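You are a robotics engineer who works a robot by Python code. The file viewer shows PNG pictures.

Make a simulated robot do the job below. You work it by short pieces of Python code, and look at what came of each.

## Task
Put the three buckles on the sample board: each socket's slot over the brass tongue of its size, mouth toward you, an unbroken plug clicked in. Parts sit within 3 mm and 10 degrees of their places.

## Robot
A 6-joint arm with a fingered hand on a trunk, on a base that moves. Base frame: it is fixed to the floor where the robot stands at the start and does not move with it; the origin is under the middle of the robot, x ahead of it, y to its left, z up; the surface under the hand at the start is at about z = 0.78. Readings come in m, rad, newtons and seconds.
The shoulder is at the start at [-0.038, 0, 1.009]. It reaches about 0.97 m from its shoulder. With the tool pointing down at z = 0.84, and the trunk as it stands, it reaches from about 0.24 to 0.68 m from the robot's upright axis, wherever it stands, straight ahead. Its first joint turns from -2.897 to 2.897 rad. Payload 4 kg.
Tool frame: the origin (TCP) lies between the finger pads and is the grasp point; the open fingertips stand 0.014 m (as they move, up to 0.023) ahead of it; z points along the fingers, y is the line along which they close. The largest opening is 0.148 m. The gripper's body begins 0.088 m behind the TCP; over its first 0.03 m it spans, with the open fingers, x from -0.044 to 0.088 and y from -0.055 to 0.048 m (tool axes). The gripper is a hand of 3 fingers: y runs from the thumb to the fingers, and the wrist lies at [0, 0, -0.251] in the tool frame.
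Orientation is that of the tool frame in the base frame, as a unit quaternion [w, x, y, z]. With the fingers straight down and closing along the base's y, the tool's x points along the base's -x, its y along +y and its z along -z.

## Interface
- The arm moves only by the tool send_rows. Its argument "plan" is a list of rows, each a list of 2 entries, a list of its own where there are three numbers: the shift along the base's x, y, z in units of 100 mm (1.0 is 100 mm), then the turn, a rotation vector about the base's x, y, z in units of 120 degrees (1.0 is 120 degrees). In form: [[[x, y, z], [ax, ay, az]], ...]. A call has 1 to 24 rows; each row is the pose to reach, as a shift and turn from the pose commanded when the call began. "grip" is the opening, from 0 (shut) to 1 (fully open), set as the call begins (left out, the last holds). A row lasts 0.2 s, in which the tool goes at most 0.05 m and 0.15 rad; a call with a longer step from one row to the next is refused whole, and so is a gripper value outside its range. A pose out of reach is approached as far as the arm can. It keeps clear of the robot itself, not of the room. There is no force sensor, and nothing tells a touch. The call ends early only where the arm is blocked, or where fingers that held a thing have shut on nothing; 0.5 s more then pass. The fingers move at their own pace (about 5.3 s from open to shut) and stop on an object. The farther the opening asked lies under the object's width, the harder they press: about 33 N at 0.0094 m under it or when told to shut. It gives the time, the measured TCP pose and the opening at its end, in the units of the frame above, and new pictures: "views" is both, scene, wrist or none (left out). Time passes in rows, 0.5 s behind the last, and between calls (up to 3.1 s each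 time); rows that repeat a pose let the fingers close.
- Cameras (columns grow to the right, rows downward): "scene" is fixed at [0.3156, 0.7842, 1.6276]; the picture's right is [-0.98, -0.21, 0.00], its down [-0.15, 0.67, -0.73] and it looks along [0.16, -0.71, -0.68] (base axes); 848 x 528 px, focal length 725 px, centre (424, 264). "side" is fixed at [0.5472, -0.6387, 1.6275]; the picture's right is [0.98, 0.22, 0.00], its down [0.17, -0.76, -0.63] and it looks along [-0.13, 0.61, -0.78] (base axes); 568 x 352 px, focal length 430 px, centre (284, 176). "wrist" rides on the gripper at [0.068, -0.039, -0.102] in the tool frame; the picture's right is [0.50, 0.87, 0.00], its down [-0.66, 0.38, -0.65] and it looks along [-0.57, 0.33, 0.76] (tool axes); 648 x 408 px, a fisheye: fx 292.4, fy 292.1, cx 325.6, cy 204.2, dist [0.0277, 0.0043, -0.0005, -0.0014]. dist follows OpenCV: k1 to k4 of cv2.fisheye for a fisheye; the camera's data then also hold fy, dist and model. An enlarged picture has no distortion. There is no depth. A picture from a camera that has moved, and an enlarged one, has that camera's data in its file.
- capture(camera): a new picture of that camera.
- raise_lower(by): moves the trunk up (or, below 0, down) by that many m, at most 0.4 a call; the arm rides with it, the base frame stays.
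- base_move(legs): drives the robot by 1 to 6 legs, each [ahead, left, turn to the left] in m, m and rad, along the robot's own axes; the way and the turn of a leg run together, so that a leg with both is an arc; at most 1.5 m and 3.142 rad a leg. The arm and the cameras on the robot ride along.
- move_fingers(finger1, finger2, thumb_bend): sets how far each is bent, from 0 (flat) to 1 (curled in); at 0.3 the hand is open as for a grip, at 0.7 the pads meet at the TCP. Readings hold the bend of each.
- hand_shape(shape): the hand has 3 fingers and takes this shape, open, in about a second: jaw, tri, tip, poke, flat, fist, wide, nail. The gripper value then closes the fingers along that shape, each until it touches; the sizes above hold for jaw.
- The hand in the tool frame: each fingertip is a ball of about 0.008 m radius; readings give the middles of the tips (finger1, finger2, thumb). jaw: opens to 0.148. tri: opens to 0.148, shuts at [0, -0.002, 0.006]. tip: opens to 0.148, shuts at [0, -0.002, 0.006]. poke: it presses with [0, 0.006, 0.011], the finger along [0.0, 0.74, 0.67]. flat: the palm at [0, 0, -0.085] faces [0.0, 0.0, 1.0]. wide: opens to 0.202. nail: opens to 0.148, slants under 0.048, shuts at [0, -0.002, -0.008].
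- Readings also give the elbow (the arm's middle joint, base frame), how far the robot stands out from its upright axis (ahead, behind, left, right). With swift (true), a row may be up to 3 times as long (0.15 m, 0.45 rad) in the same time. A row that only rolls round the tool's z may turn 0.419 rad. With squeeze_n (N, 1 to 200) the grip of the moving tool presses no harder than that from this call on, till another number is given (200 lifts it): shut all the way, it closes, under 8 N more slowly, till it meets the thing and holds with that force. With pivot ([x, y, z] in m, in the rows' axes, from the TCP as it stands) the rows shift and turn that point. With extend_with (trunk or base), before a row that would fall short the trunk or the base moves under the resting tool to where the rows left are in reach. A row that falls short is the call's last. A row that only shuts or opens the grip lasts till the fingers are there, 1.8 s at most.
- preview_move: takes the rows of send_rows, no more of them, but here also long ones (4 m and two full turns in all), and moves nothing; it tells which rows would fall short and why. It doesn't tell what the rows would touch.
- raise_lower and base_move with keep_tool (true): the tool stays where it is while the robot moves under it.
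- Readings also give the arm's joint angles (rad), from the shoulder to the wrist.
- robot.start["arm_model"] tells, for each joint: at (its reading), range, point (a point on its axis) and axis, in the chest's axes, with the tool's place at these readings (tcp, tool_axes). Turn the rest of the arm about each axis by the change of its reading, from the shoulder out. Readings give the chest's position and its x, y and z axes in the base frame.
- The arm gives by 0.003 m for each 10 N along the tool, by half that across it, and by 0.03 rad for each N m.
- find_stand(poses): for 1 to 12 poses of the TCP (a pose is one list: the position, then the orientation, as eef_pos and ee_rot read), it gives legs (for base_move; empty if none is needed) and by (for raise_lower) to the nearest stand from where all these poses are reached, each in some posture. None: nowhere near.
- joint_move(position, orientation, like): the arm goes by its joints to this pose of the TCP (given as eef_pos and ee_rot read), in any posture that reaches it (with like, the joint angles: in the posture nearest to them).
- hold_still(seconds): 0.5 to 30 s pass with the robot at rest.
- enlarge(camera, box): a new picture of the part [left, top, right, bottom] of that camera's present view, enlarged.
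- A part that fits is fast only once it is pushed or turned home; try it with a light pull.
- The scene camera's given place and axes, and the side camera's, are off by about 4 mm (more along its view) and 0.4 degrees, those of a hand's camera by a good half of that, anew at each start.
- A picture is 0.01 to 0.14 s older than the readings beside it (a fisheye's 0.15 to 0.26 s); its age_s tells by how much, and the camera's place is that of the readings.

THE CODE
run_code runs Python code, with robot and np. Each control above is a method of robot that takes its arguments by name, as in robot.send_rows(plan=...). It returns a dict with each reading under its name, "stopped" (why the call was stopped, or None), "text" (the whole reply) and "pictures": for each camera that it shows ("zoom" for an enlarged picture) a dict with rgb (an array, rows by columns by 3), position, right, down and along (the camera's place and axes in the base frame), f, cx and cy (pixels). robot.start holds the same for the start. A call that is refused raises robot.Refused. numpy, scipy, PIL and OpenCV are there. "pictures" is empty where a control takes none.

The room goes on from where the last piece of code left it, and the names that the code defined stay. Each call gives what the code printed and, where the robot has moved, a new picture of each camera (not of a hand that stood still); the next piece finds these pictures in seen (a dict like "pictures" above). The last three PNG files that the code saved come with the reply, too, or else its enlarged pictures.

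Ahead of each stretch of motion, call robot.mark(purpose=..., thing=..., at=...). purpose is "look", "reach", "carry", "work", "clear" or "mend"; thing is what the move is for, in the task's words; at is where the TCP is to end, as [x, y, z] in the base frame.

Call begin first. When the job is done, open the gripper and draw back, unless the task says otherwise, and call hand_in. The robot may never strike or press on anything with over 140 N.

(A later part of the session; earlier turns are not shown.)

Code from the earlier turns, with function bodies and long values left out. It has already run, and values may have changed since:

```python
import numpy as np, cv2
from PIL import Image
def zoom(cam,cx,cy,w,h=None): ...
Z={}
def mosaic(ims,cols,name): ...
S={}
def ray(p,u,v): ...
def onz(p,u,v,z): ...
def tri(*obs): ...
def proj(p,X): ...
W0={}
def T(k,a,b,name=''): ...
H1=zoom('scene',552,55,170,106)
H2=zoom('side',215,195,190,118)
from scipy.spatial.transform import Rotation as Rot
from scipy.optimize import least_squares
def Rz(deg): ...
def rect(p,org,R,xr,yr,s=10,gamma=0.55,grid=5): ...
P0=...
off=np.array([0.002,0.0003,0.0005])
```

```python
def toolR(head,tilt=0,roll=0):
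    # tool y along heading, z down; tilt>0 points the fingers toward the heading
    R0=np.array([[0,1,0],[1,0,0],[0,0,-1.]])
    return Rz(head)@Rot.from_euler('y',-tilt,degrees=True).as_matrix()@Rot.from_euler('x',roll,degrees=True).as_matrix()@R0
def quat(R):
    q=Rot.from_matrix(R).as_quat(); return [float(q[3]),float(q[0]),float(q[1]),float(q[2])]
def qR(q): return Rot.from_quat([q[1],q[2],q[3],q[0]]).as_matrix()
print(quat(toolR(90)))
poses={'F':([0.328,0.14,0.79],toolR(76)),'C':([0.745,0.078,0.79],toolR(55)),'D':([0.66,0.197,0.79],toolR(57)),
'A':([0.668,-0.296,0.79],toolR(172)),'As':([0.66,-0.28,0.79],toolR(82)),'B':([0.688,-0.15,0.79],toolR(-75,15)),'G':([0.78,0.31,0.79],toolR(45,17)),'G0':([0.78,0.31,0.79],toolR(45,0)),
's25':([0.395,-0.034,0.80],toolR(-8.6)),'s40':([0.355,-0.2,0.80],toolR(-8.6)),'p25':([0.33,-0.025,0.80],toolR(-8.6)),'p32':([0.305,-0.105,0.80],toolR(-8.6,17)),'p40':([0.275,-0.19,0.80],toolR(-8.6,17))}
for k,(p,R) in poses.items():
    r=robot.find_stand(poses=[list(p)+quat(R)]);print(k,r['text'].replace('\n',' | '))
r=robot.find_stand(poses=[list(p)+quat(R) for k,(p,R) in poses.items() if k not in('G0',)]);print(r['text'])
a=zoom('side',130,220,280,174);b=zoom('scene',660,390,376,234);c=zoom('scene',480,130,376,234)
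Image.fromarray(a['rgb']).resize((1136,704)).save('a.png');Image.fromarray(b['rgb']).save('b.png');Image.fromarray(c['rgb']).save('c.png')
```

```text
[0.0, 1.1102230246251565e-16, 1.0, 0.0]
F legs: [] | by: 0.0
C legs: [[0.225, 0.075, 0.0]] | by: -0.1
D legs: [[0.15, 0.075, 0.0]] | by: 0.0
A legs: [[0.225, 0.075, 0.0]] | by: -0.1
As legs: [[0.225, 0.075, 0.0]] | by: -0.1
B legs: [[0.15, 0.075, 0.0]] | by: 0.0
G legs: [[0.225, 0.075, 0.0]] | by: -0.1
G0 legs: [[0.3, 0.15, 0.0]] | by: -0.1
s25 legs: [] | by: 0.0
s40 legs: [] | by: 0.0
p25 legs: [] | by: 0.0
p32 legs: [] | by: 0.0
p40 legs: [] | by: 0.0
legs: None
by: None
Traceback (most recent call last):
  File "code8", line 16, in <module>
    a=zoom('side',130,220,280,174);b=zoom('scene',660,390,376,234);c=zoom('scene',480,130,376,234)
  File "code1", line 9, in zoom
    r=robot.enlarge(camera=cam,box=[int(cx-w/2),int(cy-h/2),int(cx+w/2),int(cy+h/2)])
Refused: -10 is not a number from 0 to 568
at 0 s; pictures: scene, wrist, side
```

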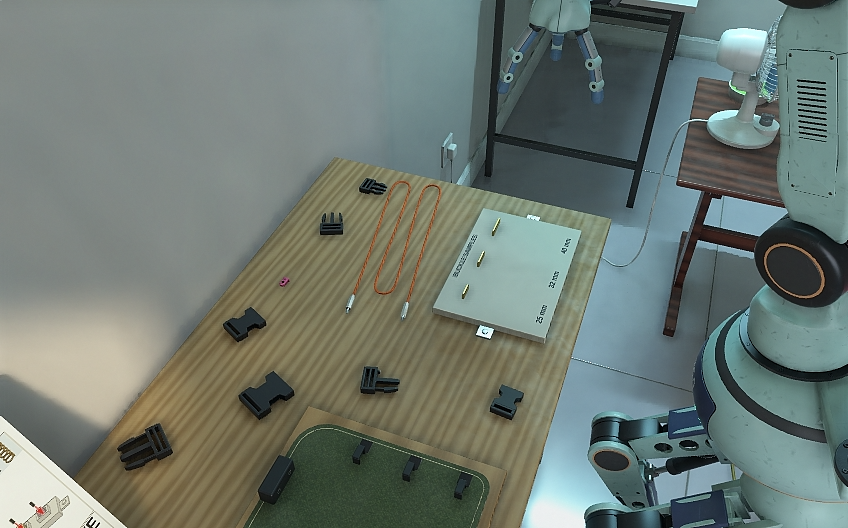

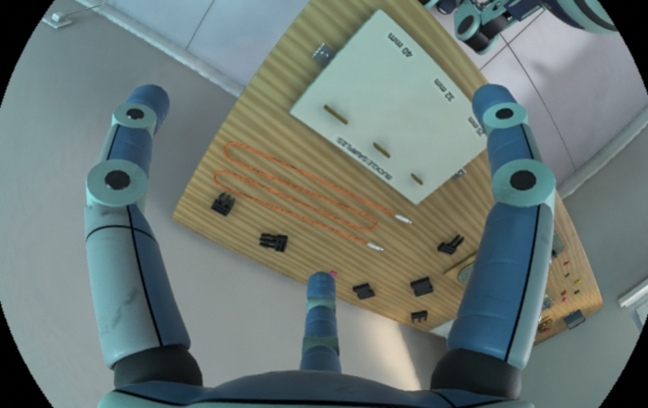

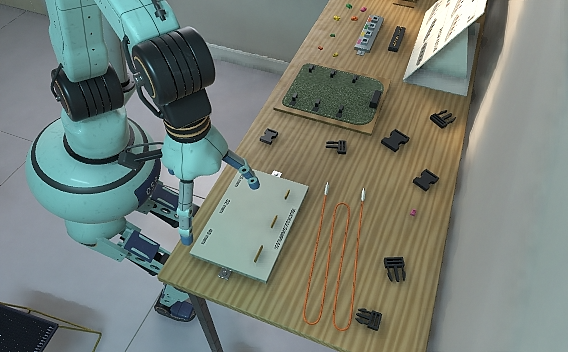

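```python
a=zoom('side',145,250,280,174);b=zoom('scene',660,390,376,234);c=zoom('scene',480,130,376,234)
Image.fromarray(a['rgb']).resize((1136,704)).save('a.png');Image.fromarray(b['rgb']).save('b.png');Image.fromarray(c['rgb']).save('c.png')
sc=robot.start['pictures']['scene'];sd=robot.start['pictures']['side'];wr=robot.start['pictures']['wrist']
print('table corners',onz(sc,611,219,0.773),onz(sc,336,157,0.773),onz(sc,521,527,0.773),onz(sc,78,474,0.773))
print('wall base',onz(sc,500,140,0),onz(sc,470,185,0), onz(sc,545,50,0))
print('wheel',onz(sd,180,315,0.03),'leg',onz(sd,197,298,0.72),onz(sd,217,350,0.2))
import inspect
print([m for m in dir(robot) if not m.startswith('_')])
```

```text
table corners [ 0.1992 -0.3014  0.773 ] [ 0.7554 -0.3837  0.773 ] [0.2908 0.3332 0.773 ] [0.8696 0.3843 0.773 ]
wall base [ 0.5447 -1.6947  0.    ] [ 0.6121 -1.3731  0.    ] [ 0.4411 -2.5097  0.    ]
wheel [ 0.0326 -0.1309  0.03  ] leg [ 0.2776 -0.3062  0.72  ] [ 0.245  -0.2674  0.2   ]
['Refused', 'start']
at 0 s; pictures: a.png, b.png, c.png
```

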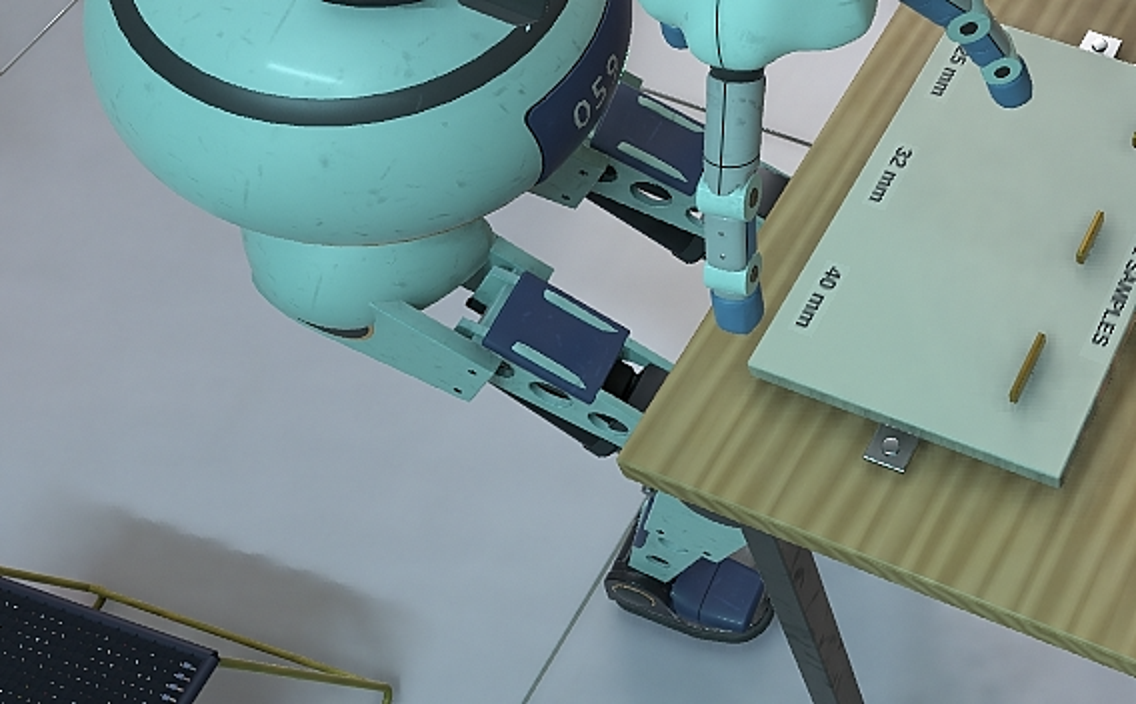

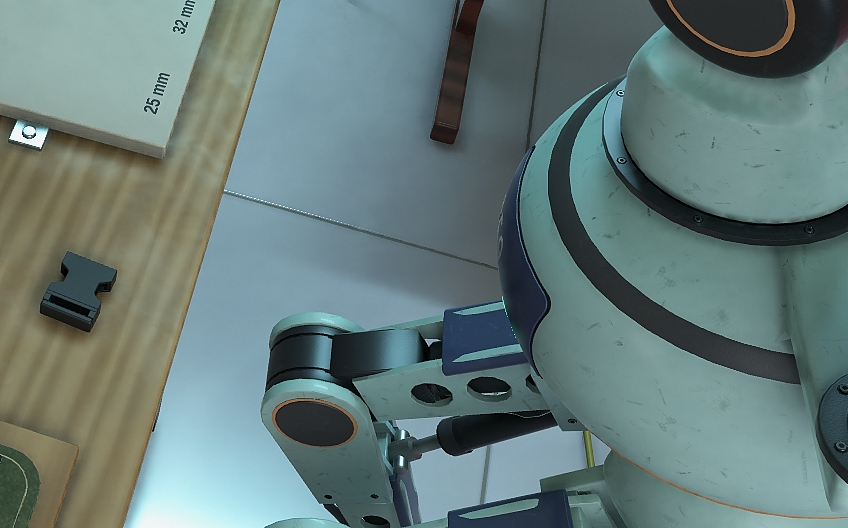

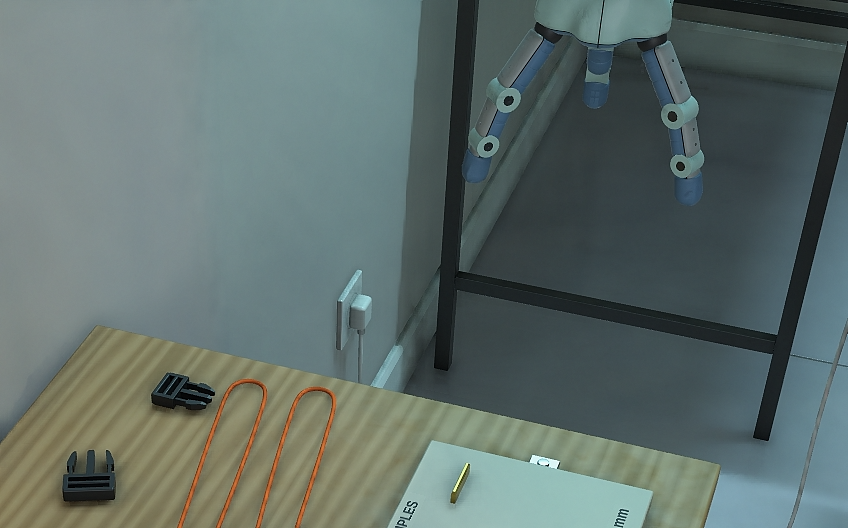

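```python
print('body label',tri((a,297,55),(b,505,235)))
lib=r'''
from scipy.spatial import ConvexHull
def prism(poly,z0,z1): return np.array([[x,y,z] for x,y in poly for z in (z0,z1)],float)
def box(x0,x1,y0,y1,z0,z1,b=0.0):
    if b==0: return prism([(x0,y0),(x1,y0),(x1,y1),(x0,y1)],z0,z1)
    P=[]
    D=np.array([[1,0,0],[0,1,0],[0,0,1],[1,1,0],[1,0,1],[0,1,1],[1,1,1.]]);D/=np.linalg.norm(D,axis=1)[:,None]
    for x,sx in((x0+b,-1),(x1-b,1)):
        for y,sy in((y0+b,-1),(y1-b,1)):
            for z,sz in((z0+b,-1),(z1-b,1)):
                P+=list(np.array([x,y,z])+b*D*[sx,sy,sz])
    return np.array(P)
def sym(pp): return [(x,y) for x,y in pp]+[(x,-y) for x,y in pp[::-1]]
def socket(d):
    w,H=d['w']/2,d['H'];n0,n1,nb,s0=d['n0'],d['n1'],d['nb'],d['s0'];s1=s0+5.2;L=d['L'];e=d['e']
    return [prism(sym([(0,w),(n0,w),(n0+e,nb)]),0,H),prism(sym([(n0,nb),(n1,nb)]),0,H),prism(sym([(n1-e,nb),(n1,w),(s1,w)]),0,H),box(s1,L,-w+.2,w-.2,0,H,1.5)]
def plug(d):
    w,H=d['w']/2,d['H'];Lb=d['Lb'];z0=(H-d['h'])/2;z1=H-z0;Lp=d['Lp'];c=d['c']/2;b0=d['b0'];yo=w-d['yo'];yt=w-d['yt']
    P=[box(-Lb+3,0,-w,w,0,H,0.3),box(-Lb,-Lb+4,-w+.2,w-.2,0,H,1.5)]
    P.append(np.r_[box(-1,Lp-3,-c,c,z0,z1),box(Lp-.01,Lp,-c+1,c-1,z0+1.4,z1-1.4)])
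    for s in(1,-1):
        P.append(box(-1,b0+1,yo-4.4,yo-2.2,z0,z1)*[1,s,1])
        Q=np.r_[prism([(b0,yo),(b0+5,yo),(Lp-5,yt+1.6),(Lp-5,yt-1.8),(b0,yo-5.4)],z0,z1),box(Lp-1.01,Lp-1,yt-1.6,yt,z0+1.4,z1-1.4)]
        P.append(Q*[1,s,1])
    return P
def tongue(d):
    l,t,h=d['l']/2,d['t']/2,d['h']
    return [np.r_[box(-t,t,-l,l,0,h-d['ch']),box(-t+d['ct'],t-d['ct'],-l+d['cl'],l-d['cl'],h-.01,h)]]
def W(P,pose): return pose[0]+(P/1000)@pose[1].T
def sil_samples(p,pieces,pose,step=4):
    hulls=[]
    for P in pieces:
        uv=proj(p,W(P,pose));h=ConvexHull(uv);hulls.append((uv,h))
    out=[]
    for i,(uv,h) in enumerate(hulls):
        vs=h.vertices
        for a,b in zip(vs,np.roll(vs,-1)):
            e=uv[b]-uv[a];L=np.linalg.norm(e)
            if L<5: continue
            n=np.array([e[1],-e[0]])/L
            m=max(1,int((L-3)/step))
            ts=(1.5+(np.arange(m)+.5)/m*(L-3))/L
            q=uv[a]+ts[:,None]*e
            ok=np.ones(m,bool)
            for j,(uv2,h2) in enumerate(hulls):
                if j==i: continue
                for dd in(0.7,4):
                    ok&=((q+dd*n)@h2.equations[:,:2].T+h2.equations[:,2]).max(1)>0
            for t,qq in zip(ts[ok],q[ok]): out.append((i,a,b,t,qq[0],qq[1],n[0],n[1]))
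    return np.array(out)
def chan(p,kind):
    key='_c'+kind
    if key not in p:
        im=p['rgb'].astype(np.float32)
        c=im[...,2]-0.6*im[...,0] if kind=='t' else 0.5*(im[...,0]+im[...,1])
        p[key]=cv2.GaussianBlur(c,(0,0),0.8)
    return p[key]
def match(p,pieces,pose,kind,rad,thr=4):
    s=sil_samples(p,pieces,pose);im=chan(p,kind);h,w=im.shape
    s=s[(s[:,4]>rad+2)&(s[:,4]<w-rad-2)&(s[:,5]>rad+2)&(s[:,5]<h-rad-2)]
    if 'mask' in p and len(s): s=s[p['mask'][s[:,5].astype(int),s[:,4].astype(int)]==0]
    if len(s)==0: return s
    ts=np.arange(-rad-1,rad+1.01,0.25)
    U=(s[:,4:5]+s[:,6:7]*ts-0.5).astype(np.float32);V=(s[:,5:6]+s[:,7:8]*ts-0.5).astype(np.float32)
    pr=cv2.remap(im,U,V,cv2.INTER_CUBIC);g=(pr[:,8:]-pr[:,:-8])/2;tt=ts[4:-4]
    k=g.argmax(1);ok=(g.max(1)>thr)&(k>0)&(k<len(tt)-1)
    s=s.copy();s[:,4]+=s[:,6]*tt[k];s[:,5]+=s[:,7]*tt[k]
    return s[ok]
def resid(p,pieces,pose,s):
    if len(s)==0: return np.zeros(0)
    offs=np.cumsum([0]+[len(P) for P in pieces]);A=np.vstack(pieces)
    o=offs[s[:,0].astype(int)];t=s[:,3:4]
    X=A[o+s[:,1].astype(int)]*(1-t)+A[o+s[:,2].astype(int)]*t
    return ((proj(p,W(X,pose))-s[:,4:6])*s[:,6:8]).sum(1)
def overlay(p,items,gamma=0.7):
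    im=(255*(p['rgb']/255.)**gamma).astype(np.uint8).copy()
    for pieces,pose in items:
        for s in sil_samples(p,pieces,pose,step=5):
            u,v=int(s[4]),int(s[5])
            if 0<=u<im.shape[1] and 0<=v<im.shape[0]: im[v,u]=(255,0,0)
    return im
def model(k,d=None):
    d=d or DIM[k]
    return tongue(d) if k[0]=='t' else socket(d) if k in 'FCD' else plug(d)
def mkpose(x): return (np.array(x[:3])/1000,Rz(x[3])@Rot.from_euler('yx',[x[4],x[5]],degrees=True).as_matrix())
def fit(k,pics,x0,free=(0,1,3),dims=(),rads=(12,6,3,2),shift=False,frame=None,verbose=True):
    x=np.array(x0,float);d=dict(DIM[k]);free=list(free);kind='t' if k[0]=='t' else 'p'
    sh=np.zeros((len(pics),2))
    def unpack(v):
        xx=x.copy();xx[free]=v[:len(free)];dd=dict(d)
        for i,n in enumerate(dims): dd[n]=v[len(free)+i]
        ss=np.zeros((len(pics),2))
        if shift: ss[1:]=v[len(free)+len(dims):].reshape(-1,2)
        return xx,dd,ss
    def cam(p,s):
        chan(p,kind);q=dict(p);q['cx']=p['cx']+s[0];q['cy']=p['cy']+s[1];return q
    for rad in rads:
        M=[match(cam(p,s),model(k,d),mkpose(x),kind,rad) for p,s in zip(pics,sh)]
        def f(v):
            xx,dd,ss=unpack(v);m=model(k,dd)
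            return np.concatenate([resid(cam(p,s),m,mkpose(xx),mm) for p,s,mm in zip(pics,ss,M)]+[[(dd[n]-DIM[k][n])*0.5 for n in dims]])
        v0=np.r_[x[free],[d[n] for n in dims],sh[1:].ravel() if shift else []]
        r=least_squares(f,v0,loss='cauchy',f_scale=max(0.6,rad/4))
        x,d,sh=unpack(r.x)
    if verbose: print(k,np.round(x,2),{n:round(d[n],2) for n in dims},'n',[len(m) for m in M],'med',round(float(np.median(abs(r.fun))),2),np.round(sh[1:],1).tolist() if shift else '')
    return x,d,sh
'''
exec(lib)
DIM={'F':dict(w=34,H=11,n0=10,n1=27.5,nb=10,s0=36,L=45.5,e=3.7),'C':dict(w=41,H=11,n0=12.3,n1=34,nb=12.4,s0=43.8,L=53,e=3.9),'D':dict(w=49,H=11,n0=14.8,n1=41,nb=15,s0=52.5,L=61.7,e=4),
'A':dict(w=34,H=11,Lb=20.7,h=7,Lp=28.5,c=5,b0=11.3,yo=1.7,yt=7),'B':dict(w=41,H=11,Lb=20.7,h=7,Lp=34,c=6,b0=13.5,yo=1.7,yt=7),'G':dict(w=49,H=11,Lb=20.7,h=7,Lp=41,c=7.2,b0=16,yo=1.7,yt=7),
't25':dict(l=24,t=4,h=11,ch=2,ct=1.2,cl=1),'t32':dict(l=31,t=4,h=11,ch=2,ct=1.2,cl=1),'t40':dict(l=39,t=4,h=11,ch=2,ct=1.2,cl=1)}
X={k:np.r_[np.array(v[0])*1000-[0,0,11],v[1],0,0] for k,v in P0.items()}
X['t40']=np.array([398.7,-208.9,788.7,-8.5,0,0]);X['t32']=np.array([412.2,-120.9,788.2,-8.5,0,0]);X['t25']=np.array([424.8,-38.7,787.5,-8.5,0,0])
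XS={};XD={}
for k in X:
    XS[k]=fit(k,[Z[k]],X[k]+[2,0,0,0,0,0])[0];XD[k]=fit(k,[S[k]],X[k]-[2,0,0,0,0,0])[0]
mosaic([cv2.resize(overlay(Z[k],[(model(k),mkpose(XS[k]))])[70:470,200:660],None,fx=1.3,fy=1.3) for k in ['F','C','A','B','G','t32']],3,'a.png')
```

```text
body label (array([ 0.0414, -0.0291,  0.6872]), [array([-0.7, -0.1,  0.3]), array([ 0.7,  0.1, -0.3])])
C [741.39  70.27 771.5   55.58   0.     0.  ] {} n [155] med 0.45 
C [736.89  69.6  771.5   54.92   0.     0.  ] {} n [136] med 0.37 
D [655.57 187.68 772.2   57.07   0.     0.  ] {} n [177] med 0.27 
D [651.69 186.16 772.2   56.44   0.     0.  ] {} n [103] med 0.2 
F [327.27 131.77 773.1   75.66   0.     0.  ] {} n [185] med 0.23 
F [325.16 130.78 773.1   74.99   0.     0.  ] {} n [94] med 0.49 
A [ 653.13 -292.53  774.1   171.38    0.      0.  ] {} n [106] med 0.28 
A [ 646.84 -294.77  774.1   170.36    0.      0.  ] {} n [187] med 0.47 
B [ 695.17 -167.14  772.8   -74.84    0.      0.  ] {} n [131] med 0.41 
B [ 689.47 -167.99  772.8   -75.24    0.      0.  ] {} n [166] med 0.32 
G [793.63 325.63 771.4   45.32   0.     0.  ] {} n [198] med 0.48 
G [791.07 321.78 771.4   45.33   0.     0.  ] {} n [136] med 0.44 
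t40 [ 401.09 -208.04  788.7    -8.55    0.      0.  ] {} n [76] med 0.23 
t40 [ 396.11 -209.57  788.7    -9.16    0.      0.  ] {} n [73] med 0.31 
t32 [ 414.32 -120.26  788.2    -8.57    0.      0.  ] {} n [68] med 0.23 
t32 [ 409.96 -121.49  788.2    -9.19    0.      0.  ] {} n [54] med 0.28 
t25 [426.74 -37.91 787.5   -8.56   0.     0.  ] {} n [60] med 0.25 
t25 [422.8  -39.24 787.5   -9.23   0.     0.  ] {} n [40] med 0.24
at 0 s; pictures: a.png
```

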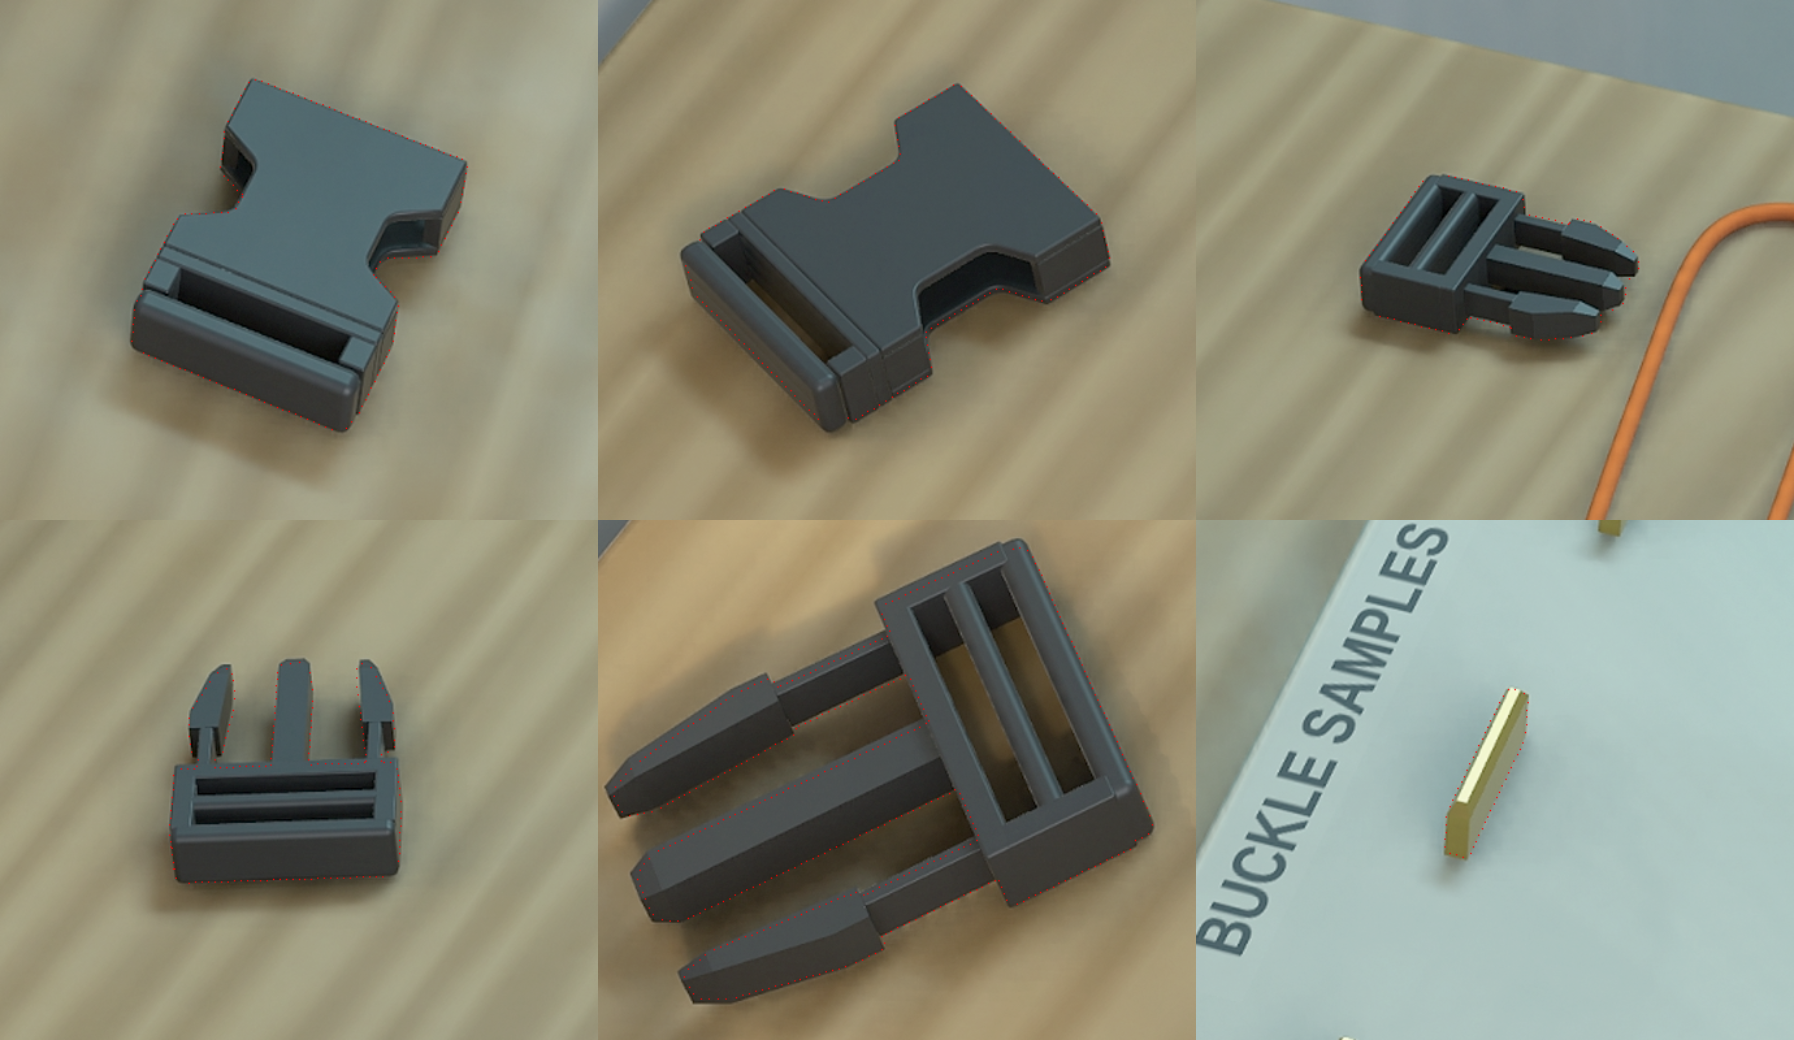

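```python
def zoomat(cam,base,Xw,wpx,aspect=None):
    h,w=base['rgb'].shape[:2]
    u,v=proj(base,Xw)[0];hp=wpx*(aspect or (1.0 if cam=='wrist' else h/w))
    u=np.clip(u,wpx/2,w-wpx/2);v=np.clip(v,hp/2,h-hp/2)
    return zoom(cam,u,v,wpx,hp)
def ctr(k,x): 
    m=np.vstack(model(k)); return W((m.min(0)+m.max(0))[None]/2,mkpose(x))[0]
for k in 'ABCDG': W0[k]=zoomat('wrist',wr,ctr(k,X[k]),70)
W0['th']=zoom('wrist',130,140,140,140);W0['f1']=zoom('wrist',510,140,140,140);W0['f2']=zoom('wrist',321,320,140,140)
mosaic([W0[k]['rgb'] for k in ['A','C','G','th','f1','f2']],3,'a.png')
for k in W0: print(k,W0[k]['f'],W0[k]['cx'],W0[k]['cy'],W0[k]['along'],W0[k]['rgb'].shape)
H3=zoom('side',248,176,71,44);H4=zoom('side',187,226,71,44)
mosaic([H3['rgb'],H4['rgb']],2,'b.png')
```

```text
t40 2211.0 243.9 1041.0 [ 0.5659  0.3263 -0.7572] (648, 648, 3)
t32 2187.6 -108.6 759.3 [ 0.5659  0.3263 -0.7572] (648, 648, 3)
t25 2089.9 -363.4 522.2 [ 0.5659  0.3263 -0.7572] (648, 648, 3)
A 2381.6 1199.0 352.6 [ 0.5659  0.3263 -0.7572] (648, 648, 3)
B 2417.3 775.8 22.5 [ 0.5659  0.3263 -0.7572] (648, 648, 3)
C 2409.3 -15.2 -406.0 [ 0.5659  0.3263 -0.7572] (648, 648, 3)
D 2234.9 -471.4 -344.1 [ 0.5659  0.3263 -0.7572] (648, 648, 3)
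G 2095.9 -425.3 -554.5 [ 0.5659  0.3263 -0.7572] (648, 648, 3)
th 719.4 975.3 560.9 [ 0.5659  0.3263 -0.7572] (648, 648, 3)
f1 766.6 -314.9 568.2 [ 0.5659  0.3263 -0.7572] (648, 648, 3)
f2 1104.6 345.0 -174.9 [ 0.5659  0.3263 -0.7572] (648, 648, 3)
at 0 s; pictures: a.png, b.png
```

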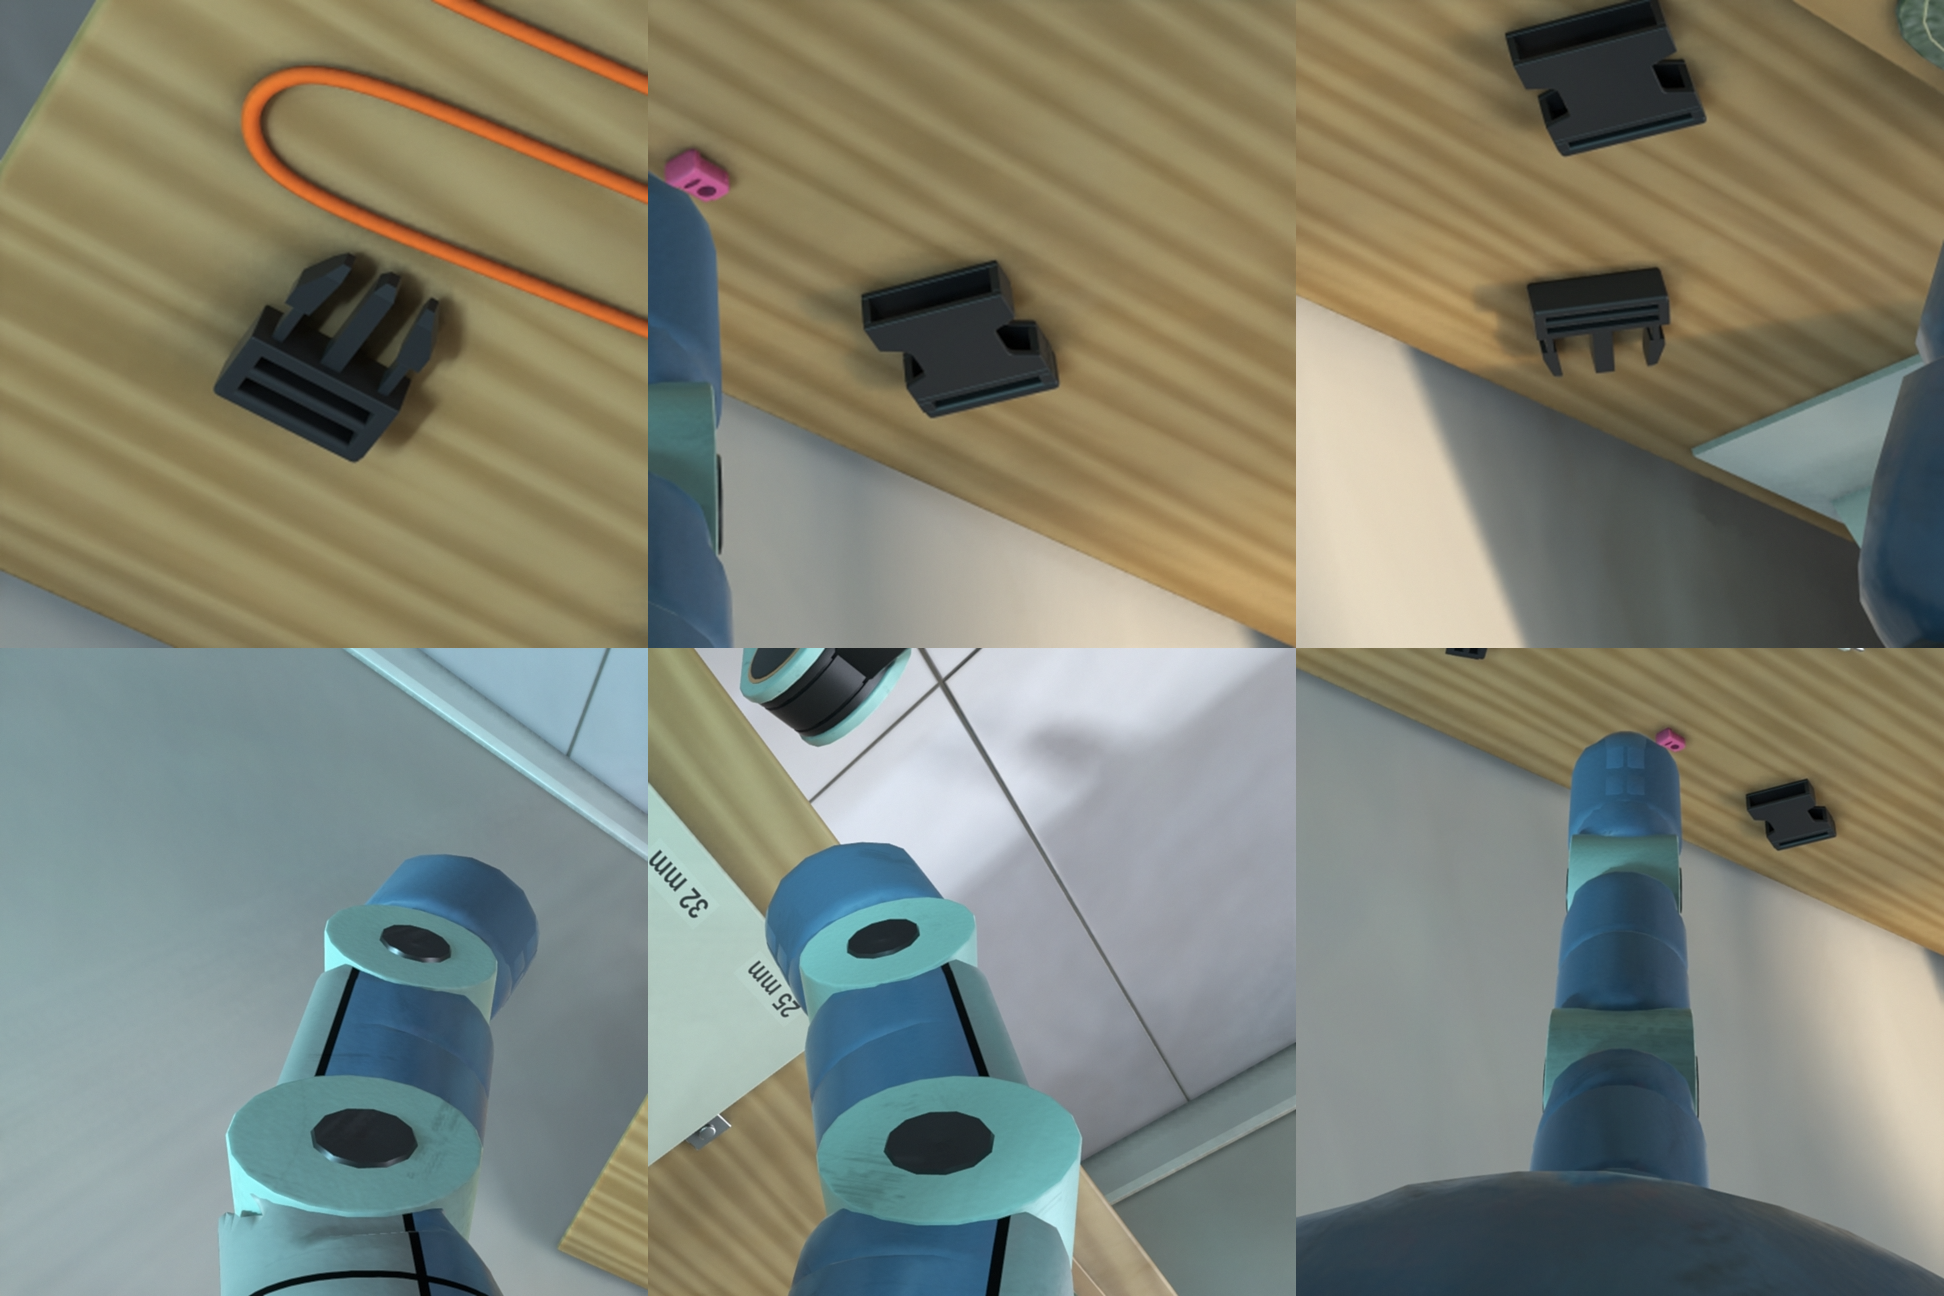

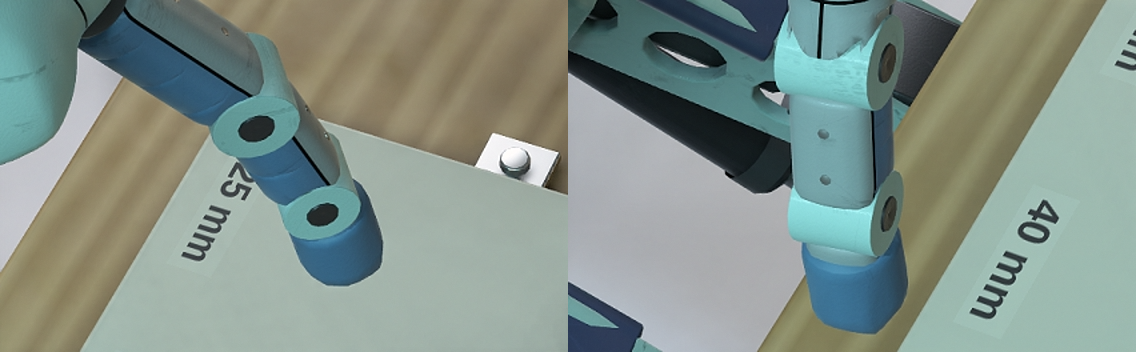

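```python
def fixcam(p,c):
    # c: 3 mm shift and 3 deg turn, both in the camera's own axes
    for kind in 'tp': chan(p,kind)
    q=dict(p);R=np.c_[p['right'],p['down'],p['along']]
    U,_,Vt=np.linalg.svd(R);R=U@Vt
    q['position']=np.array(p['position'])+R@np.array(c[:3])/1000
    R=R@Rot.from_rotvec(np.radians(c[3:6])).as_matrix()
    q['right'],q['down'],q['along']=R.T
    return q
FD={'f1':np.array([.866,.5,0]),'f2':np.array([-.866,.5,0]),'th':np.array([0,-1.,0])}
st=robot.start;T0=(np.array(st['eef_pos']),qR(st['ee_rot']))
discs=[('scene',H1,'f2',0,252.5,276.5),('scene',H1,'f2',1,207.3,378.5),('scene',H1,'f1',0,614,312),('scene',H1,'f1',1,632,421.7),
('side',H3,'f2',0,256.5,128.5),('side',H3,'f2',1,322.5,214.5),('side',H4,'th',0,319.5,62.5),('side',H4,'th',1,321.5,213),
('wrist',W0['th'],'th',0,365.5,489.5),('wrist',W0['th'],'th',1,416,295),('wrist',W0['f1'],'f1',0,290,494.5),('wrist',W0['f1'],'f1',1,234.5,290.5)]
tipsobs=[('wrist',W0['f2'],1,329,83),('scene',H1,1,178,459),('scene',H1,2,441,294),('scene',H1,0,649,509)]
keys=list(X.keys())
dimfree={k:(['l','t','h'] if k[0]=='t' else ['H','L','n0','n1','nb'] if k in 'FCD' else ['H','Lb','h','Lp','c','b0','yo','yt']) for k in keys}
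obs=[('scene',Z[k],k) for k in keys]+[('side',S[k],k) for k in keys]+[('wrist',W0[k],k) for k in keys if k in W0]
MM=[]
for cam,p,k in obs:
    x,d,_=fit(k,[p],X[k],rads=(25,12,6,3),verbose=False)
    MM.append(match(p,model(k),mkpose(x),'t' if k[0]=='t' else 'p',3))
def unpack(v):
    C={'scene':v[0:6],'side':v[6:12],'wrist':v[12:18]};zt,zb=v[18:20];dp=v[20:26].reshape(2,3);i=26;XX={};DD={}
    for k in keys:
        XX[k]=np.array([v[i],v[i+1],zb if k[0]=='t' else zt,v[i+2],0,0]);i+=3;DD[k]=dict(DIM[k])
        for n in dimfree[k]: DD[k][n]=v[i];i+=1
    return C,dp,XX,DD
def f(v,split=False):
    C,dp,XX,DD=unpack(v);r=[];mods={k:model(k,DD[k]) for k in keys}
    for (cam,p,k),m in zip(obs,MM):
        e=resid(fixcam(p,C[cam]),mods[k],mkpose(XX[k]),m);r.append(e/np.sqrt(1+abs(e))*0.7)
    r2=[]
    for cam,p,fi,j,u,vv in discs:
        q=fixcam(p,C[cam]);d=FD[fi];n=np.array([-d[1],d[0],0])
        c=T0[1].T@(q['position']-T0[0]);n=n*np.sign(n@c)
        r2.append(proj(q,W((d*dp[j,0]+[0,0,dp[j,1]]+n*dp[j,2])[None],T0))[0]-[u,vv])
    r3=[]
    for cam,p,i,u,vv in tipsobs:
        o,d=ray(fixcam(p,C[cam]),u,vv);c=T0[0]+T0[1]@np.array(st['fingertips'][i])
        r3.append((np.linalg.norm(np.cross(c-o,d))*1000-8.2)/0.8)
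    pr=[C['scene']/[3,3,4,.3,.3,.3],C['side']/[3,3,4,.3,.3,.3],C['wrist']/[1.7,1.7,2.2,.17,.17,.17]]
    if split: return r,r2,r3
    return np.concatenate(r+r2+[r3]+pr)
v0=np.r_[np.zeros(18),772.5,788,80,-12,8,74,-38,9]
for k in keys: v0=np.r_[v0,X[k][[0,1,3]],[DIM[k][n] for n in dimfree[k]]]
res=least_squares(f,v0,max_nfev=25)
CAL,dp,XX,DD=unpack(res.x);sd_=np.sqrt(np.diag(np.linalg.pinv(res.jac.T@res.jac)))
print(CAL,dp,sd_[:20])
for k in keys: print(k,XX[k],{n:round(float(v),2) for n,v in DD[k].items()})
r,r2,r3=f(res.x,True);print([round(float(np.median(abs(e))),2) for e in r],np.round(r2,1).tolist(),np.round(r3,2))
```

```text
{'scene': array([ 1.4986, -0.2002, -3.6741,  0.0156,  0.1256,  0.3432]), 'side': array([ 1.5117, -1.7461, -1.1535,  0.3331, -0.0615, -0.1272]), 'wrist': array([ 2.4968, -1.0064,  1.2051, -0.0416,  0.1944, -0.1701])} [[ 66.5402 -47.8464   9.1414]
 [ 78.4627 -16.0415   8.5157]] [0.9084 0.6137 1.2748 0.021  0.0388 0.0401 0.4848 0.4839 0.886  0.0279 0.0345 0.039  0.0891 0.3201 0.3949 0.0224 0.0381 0.0327 0.597  0.5674]
C [735.4599  74.193  779.4725  55.1813   0.       0.    ] {'w': 41.0, 'H': 11.28, 'n0': 12.33, 'n1': 33.72, 'nb': 12.57, 's0': 43.8, 'L': 53.27, 'e': 3.9}
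D [650.6096 191.588  779.4725  56.6332   0.       0.    ] {'w': 49.0, 'H': 11.89, 'n0': 14.8, 'n1': 40.97, 'nb': 14.82, 's0': 52.5, 'L': 58.69, 'e': 4.0}
F [323.9212 136.629  779.4725  75.2523   0.       0.    ] {'w': 34.0, 'H': 10.34, 'n0': 10.22, 'n1': 27.38, 'nb': 10.2, 's0': 36.0, 'L': 45.8, 'e': 3.7}
A [ 646.3945 -289.2788  779.4725  170.8956    0.        0.    ] {'w': 34.0, 'H': 11.0, 'Lb': 20.85, 'h': 6.47, 'Lp': 27.99, 'c': 4.49, 'b0': 10.84, 'yo': 1.67, 'yt': 6.6}
B [ 688.7139 -163.6229  779.4725  -75.0612    0.        0.    ] {'w': 41.0, 'H': 11.71, 'Lb': 20.86, 'h': 7.18, 'Lp': 34.21, 'c': 5.81, 'b0': 13.23, 'yo': 1.62, 'yt': 6.68}
G [789.3805 327.7255 779.4725  45.0803   0.       0.    ] {'w': 49.0, 'H': 11.7, 'Lb': 20.89, 'h': 7.61, 'Lp': 41.22, 'c': 7.33, 'b0': 16.07, 'yo': 1.59, 'yt': 6.71}
t40 [ 395.7379 -204.0126  793.1879   -8.7928    0.        0.    ] {'l': 39.97, 't': 3.84, 'h': 10.55, 'ch': 2.0, 'ct': 1.2, 'cl': 1.0}
t32 [ 409.3669 -115.8736  793.1879   -8.7898    0.        0.    ] {'l': 31.95, 't': 3.85, 'h': 10.55, 'ch': 2.0, 'ct': 1.2, 'cl': 1.0}
t25 [422.0979 -33.6014 793.1879  -8.7536   0.       0.    ] {'l': 24.84, 't': 3.91, 'h': 10.53, 'ch': 2.0, 'ct': 1.2, 'cl': 1.0}
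[0.13, 0.22, 0.1, 0.11, 0.12, 0.2, 0.2, 0.19, 0.18, 0.11, 0.25, 0.08, 0.1, 0.13, 0.24, 0.14, 0.14, 0.1, 0.2, 0.26, 0.11, 0.23, 0.15, 0.16, 0.18, 0.2] [[0.6, 0.1], [-0.1, -0.2], [-0.9, -0.7], [0.1, -0.5], [-0.4, 0.6], [1.5, -0.3], [-1.0, 0.9], [0.1, -0.5], [-2.7, -0.0], [4.2, 1.2], [-2.4, 0.1], [3.5, -1.2]] [-0.45 -0.19 -0.43  1.05]
at 0 s; pictures: none, as the robot has not moved
```

```python
for k in keys: DIM[k]={n:float(v) for n,v in DD[k].items()}; X[k]=XX[k].copy()
DIM['D']['L']=61.9
for k,h in zip('FACBDG',(10.5,10.5,11.25,11.25,11.9,11.9)): DIM[k]['H']=h
from scipy.interpolate import BSpline
cmd=np.array([333.2,-259.8,1069.6,90,0,0.]);last=robot.start
def P6(c): return np.array(c[:3])/1000,toolR(*c[3:6])
def path(way,n=None,v=40,w=7.0):
    C=np.array([cmd]+[np.array(x,float) for x in way]);k=min(2,len(C)-1)
    kn=np.r_[[0]*k,np.linspace(0,1,len(C)-k+1),[1]*k];Pp=BSpline(kn,C,k)(np.linspace(0,1,600))
    dd=np.diff(Pp,axis=0);cost=np.maximum(np.linalg.norm(dd[:,:3],axis=1)/v,np.linalg.norm(dd[:,3:],axis=1)/w)+1e-9
    s=np.r_[0,np.cumsum(cost)]
    n=n or min(24,int(np.ceil(s[-1]))+3)
    i=np.arange(n);m=3.0
    while True:
        wt=np.minimum(1,np.minimum((i+.7)/m,(n-i-.4)/m))
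        if s[-1]*wt.max()/wt.sum()<=1.17 or m<0.6: break
        m-=0.25
    si=np.cumsum(wt)/wt.sum()*s[-1]
    return np.array([np.interp(si,s,Pp[:,j]) for j in range(6)]).T
def rows(Pp):
    p0,R0=P6(cmd);out=[];prev=np.zeros(3)
    for c in Pp:
        p,R=P6(c);rv=Rot.from_matrix(R@R0.T).as_rotvec();a=np.linalg.norm(rv)
        if a>1e-6:
            alt=rv/a*(a-2*np.pi)
            if np.linalg.norm(alt-prev)<np.linalg.norm(rv-prev): rv=alt
        prev=rv;out.append([[float(x) for x in (p-p0)*10],[float(x) for x in rv/np.radians(120)]])
    return out
def meas(r=None):
    r=r or last;R=qR(r['ee_rot'])@np.array([[0,1,0],[1,0,0],[0,0,-1.]]).T
    e=Rot.from_matrix(R).as_euler('ZYX',degrees=True)
    return np.r_[np.array(r['eef_pos'])*1000,cmd[3]+(e[0]-cmd[3]+180)%360-180,-e[1],e[2]]
TIPS=[]
def show(r):
    global last;last=r
    TIPS.append((r['bend'],r['fingertips'],r['width']))
    print('t',r['t'],'stopped',r['stopped'],'meas',np.round(meas(r),2),'err',np.round(meas(r)-cmd,2))
    print('  width',r['width'],'bend',r['bend'],'tips',(np.array(r['fingertips'])*1000).round(1).tolist(),'q',r['joint angles'],'chest',r['chest position'],'base',r['robot x, y, heading'])
def send(Pp,**kw):
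    global cmd
    r=robot.send_rows(plan=rows(Pp),**kw);cmd=np.array(Pp[-1],float);show(r)
    if r['stopped']: print(r['text'])
    return r
def go(way,n=None,v=40,w=7.0,**kw): return send(path(way,n,v,w),**kw)
def mark(purpose,thing,c): robot.mark(purpose=purpose,thing=thing,at=[float(x)/1000 for x in c[:3]])
def onpart(x,dx,dy,dz,tilt=0):
    p=np.array(x[:3])+Rz(x[3])@np.array([dx,dy,dz]);return np.r_[p,x[3],tilt,0]
g=onpart(X['F'],7.5,0,21+25,3)
way=[[333,-100,1020,85,0,0],g+[0,-10,90,0,0,0],g]
print(robot.preview_move(plan=rows(path(way,19)))['text'])
mark('reach','25 mm socket',g)
r=go(way,19,grip=0.23)
print(r['text'])
```

```text
every row is in reach
fingertips at the last pose, as now bent (base frame): [[0.267, 0.201, 0.822], [0.405, 0.165, 0.822], [0.305, 0.064, 0.816]]
t 4.3 stopped None meas [325.9  145.   826.    75.64   3.     0.03] err [ 0.07  1.12  0.53  0.38 -0.    0.03]
  width 0.0343 bend [0.61, 0.61, 0.61] tips [[22.4, 11.5, 5.4], [-21.9, 10.9, 5.6], [0.6, -25.8, 5.4]] q [-0.367, 0.173, 0.0, 2.218, -0.049, 0.539, -0.918] chest [-0.0674, 0.0002, 1.0148] base [0.0022, 0.005, 0.003]
t: 4.3
eef_pos: [0.3259, 0.145, 0.826]
ee_rot: [0.003, 0.125, 0.992, 0.026]
width: 0.0343
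shape: jaw
bend: [0.61, 0.61, 0.61]
fingertips: [[0.0224, 0.0115, 0.0054], [-0.0219, 0.0109, 0.0056], [0.0006, -0.0258, 0.0054]]
joint angles: [-0.367, 0.173, 0.0, 2.218, -0.049, 0.539, -0.918]
elbow: [0.1259, 0.0378, 1.3476]
joints allow a turn about the tool's z of: [3.84, -2.094]
trunk travel left (down, up): [-0.159, 0.158]
robot x, y, heading: [0.0022, 0.005, 0.003]
stands out: [0.391, 0.315, 0.335, 0.26]
chest position: [-0.0674, 0.0002, 1.0148]
chest axes: [[0.9812, 0.0, -0.193], [0.0, 1.0, 0.0], [0.193, 0.0, 0.9812]]
at 4 s; pictures: scene, wrist, side
```

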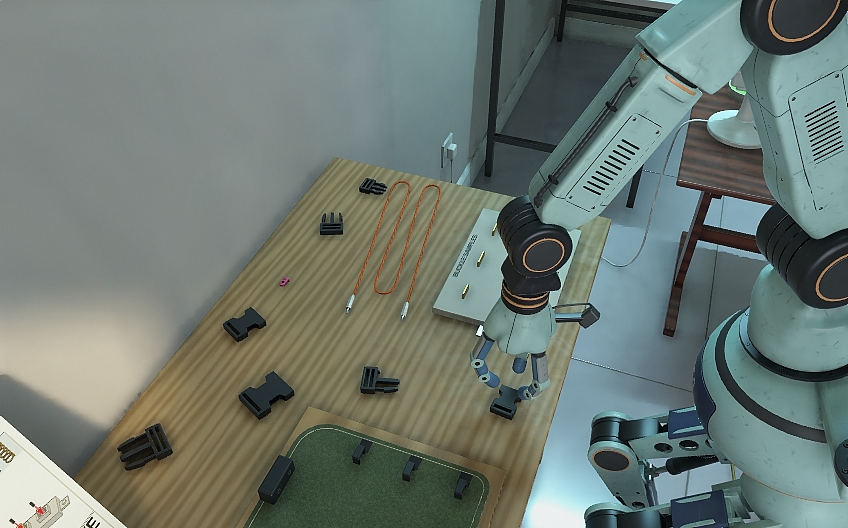

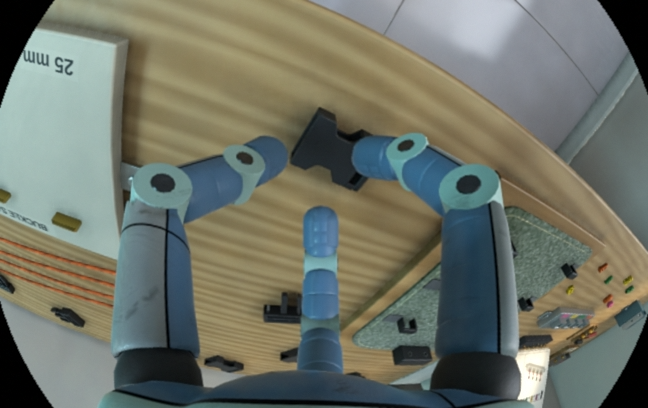

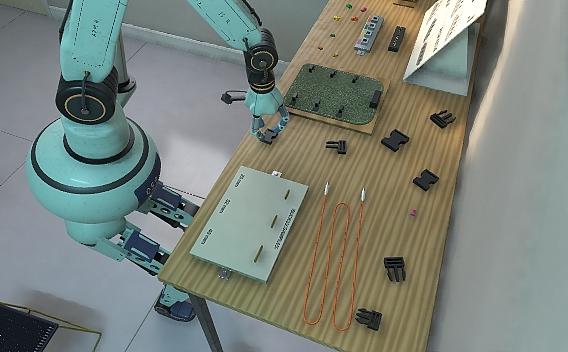

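```python
def fmask(p,dil=6):
    im=cv2.GaussianBlur(p['rgb'],(0,0),1.5).astype(float)
    m=((im[...,2]-im[...,0]>24)&(im[...,2]>1.55*im[...,0])).astype(np.uint8)
    m=cv2.morphologyEx(m,cv2.MORPH_OPEN,np.ones((7,7),np.uint8))
    p['mask']=cv2.dilate(m,np.ones((2*dil+1,2*dil+1),np.uint8));return p
def look(cam,Xw,wpx=None):
    base={'scene':sc,'side':sd}.get(cam) or robot.capture(camera='wrist')['pictures']['wrist']
    p=zoomat(cam,base,Xw,wpx or {'scene':112,'side':80,'wrist':140}[cam])
    q=fixcam(fmask(p),CAL[cam]);q['raw']=p;return q
pw=look('wrist',ctr('F',X['F']));ps=look('scene',ctr('F',X['F']));pd=look('side',ctr('F',X['F']))
x1=fit('F',[pw],X['F'])[0];x2=fit('F',[pw],X['F'],free=(0,1,2,3))[0];x3=fit('F',[pw,ps,pd],X['F'],free=(0,1,2,3))[0];print(X['F'])
pt=look('wrist',ctr('t25',X['t25']),70);fit('t25',[pt],X['t25']);print(X['t25'])
mosaic([overlay(pw,[(model('F'),mkpose(X['F']))]),overlay(pt,[(model('t25'),mkpose(X['t25']))])],2,'a.png')
Image.fromarray(ps['rgb']).save('b.png')
```

```text
F [324.35 136.48 779.47  75.31   0.     0.  ] {} n [225] med 0.29 
F [324.62 136.53 778.94  75.26   0.     0.  ] {} n [230] med 0.25 
F [324.42 136.49 779.3   75.28   0.     0.  ] {} n [227, 95, 60] med 0.26 
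[323.9212 136.629  779.4725  75.2523   0.       0.    ]
t25 [422.88 -33.86 793.19  -8.81   0.     0.  ] {} n [94] med 0.09 
[422.0979 -33.6014 793.1879  -8.7536   0.       0.    ]
at 4 s; pictures: a.png, b.png
```

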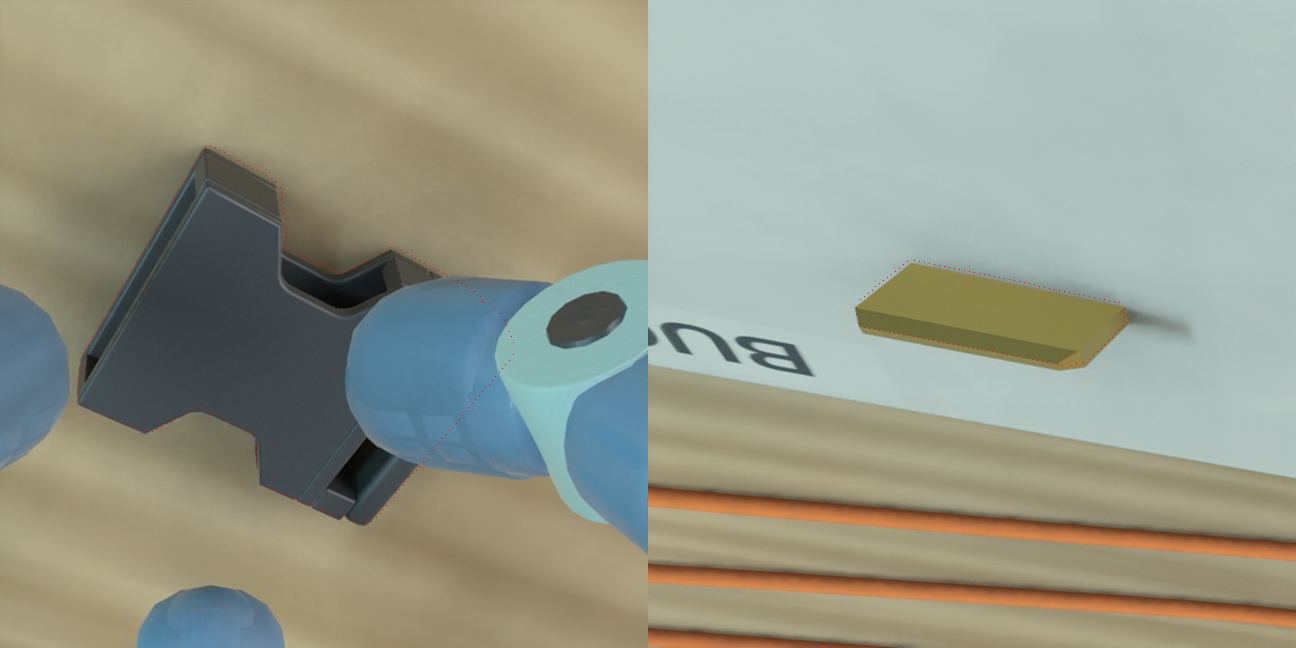

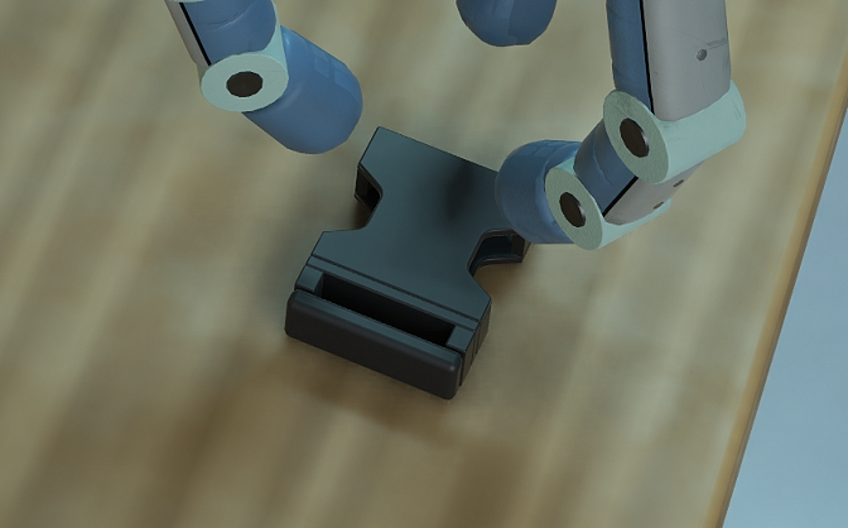

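```python
X['F']=x3.copy()
g=onpart(X['F'],8.0,0,14.0)-np.array([0,0.5,0.3,0.1,0,0])
mark('reach','25 mm socket',g)
go([g],5)
def intool(x,m=None):
    m=meas() if m is None else m;p,R=P6(m);R=R@np.array([[0,1,0],[1,0,0],[0,0,-1.]]).T
    q,Q=mkpose(x);e=Rot.from_matrix(R.T@Q).as_euler('ZXY',degrees=True)
    return np.r_[R.T@(q-p)*1000,e[0],e[2],e[1]]
def fromtool(y,m=None):
    m=meas() if m is None else m;p,R=P6(m);R=R@np.array([[0,1,0],[1,0,0],[0,0,-1.]]).T
    q,Q=mkpose(y);e=Rot.from_matrix(R@Q).as_euler('ZXY',degrees=True)
    return np.r_[(p+R@q)*1000,e[0],e[2],e[1]]
pw=look('wrist',ctr('F',X['F']),170);ps=look('scene',ctr('F',X['F']));pd=look('side',ctr('F',X['F']))
x2=fit('F',[pw],X['F'],free=(0,1,2,3))[0];print(intool(x2))
mosaic([overlay(pw,[(model('F'),mkpose(x2))]),ps['rgb'][:,100:748],pd['rgb']],3,'a.png')
```

```text
t 5.6 stopped None meas [326.4  143.3  795.4   75.3    0.08   0.24] err [-0.06 -0.43  2.4   0.11  0.08  0.24]
  width 0.0343 bend [0.61, 0.61, 0.61] tips [[22.4, 11.5, 5.4], [-22.0, 12.5, 4.9], [0.6, -25.8, 5.4]] q [-0.384, 0.26, 0.0, 2.204, -0.145, 0.504, -0.808] chest [-0.0674, 0.0002, 1.0148] base [0.0022, 0.005, 0.003]
F [325.13 134.8  777.82  74.61   0.     0.  ] {} n [168] med 0.36 
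[ -8.5695  -1.0015 -17.56    -0.682    0.0814  -0.2429]
at 6 s; pictures: scene, wrist, side, a.png
```

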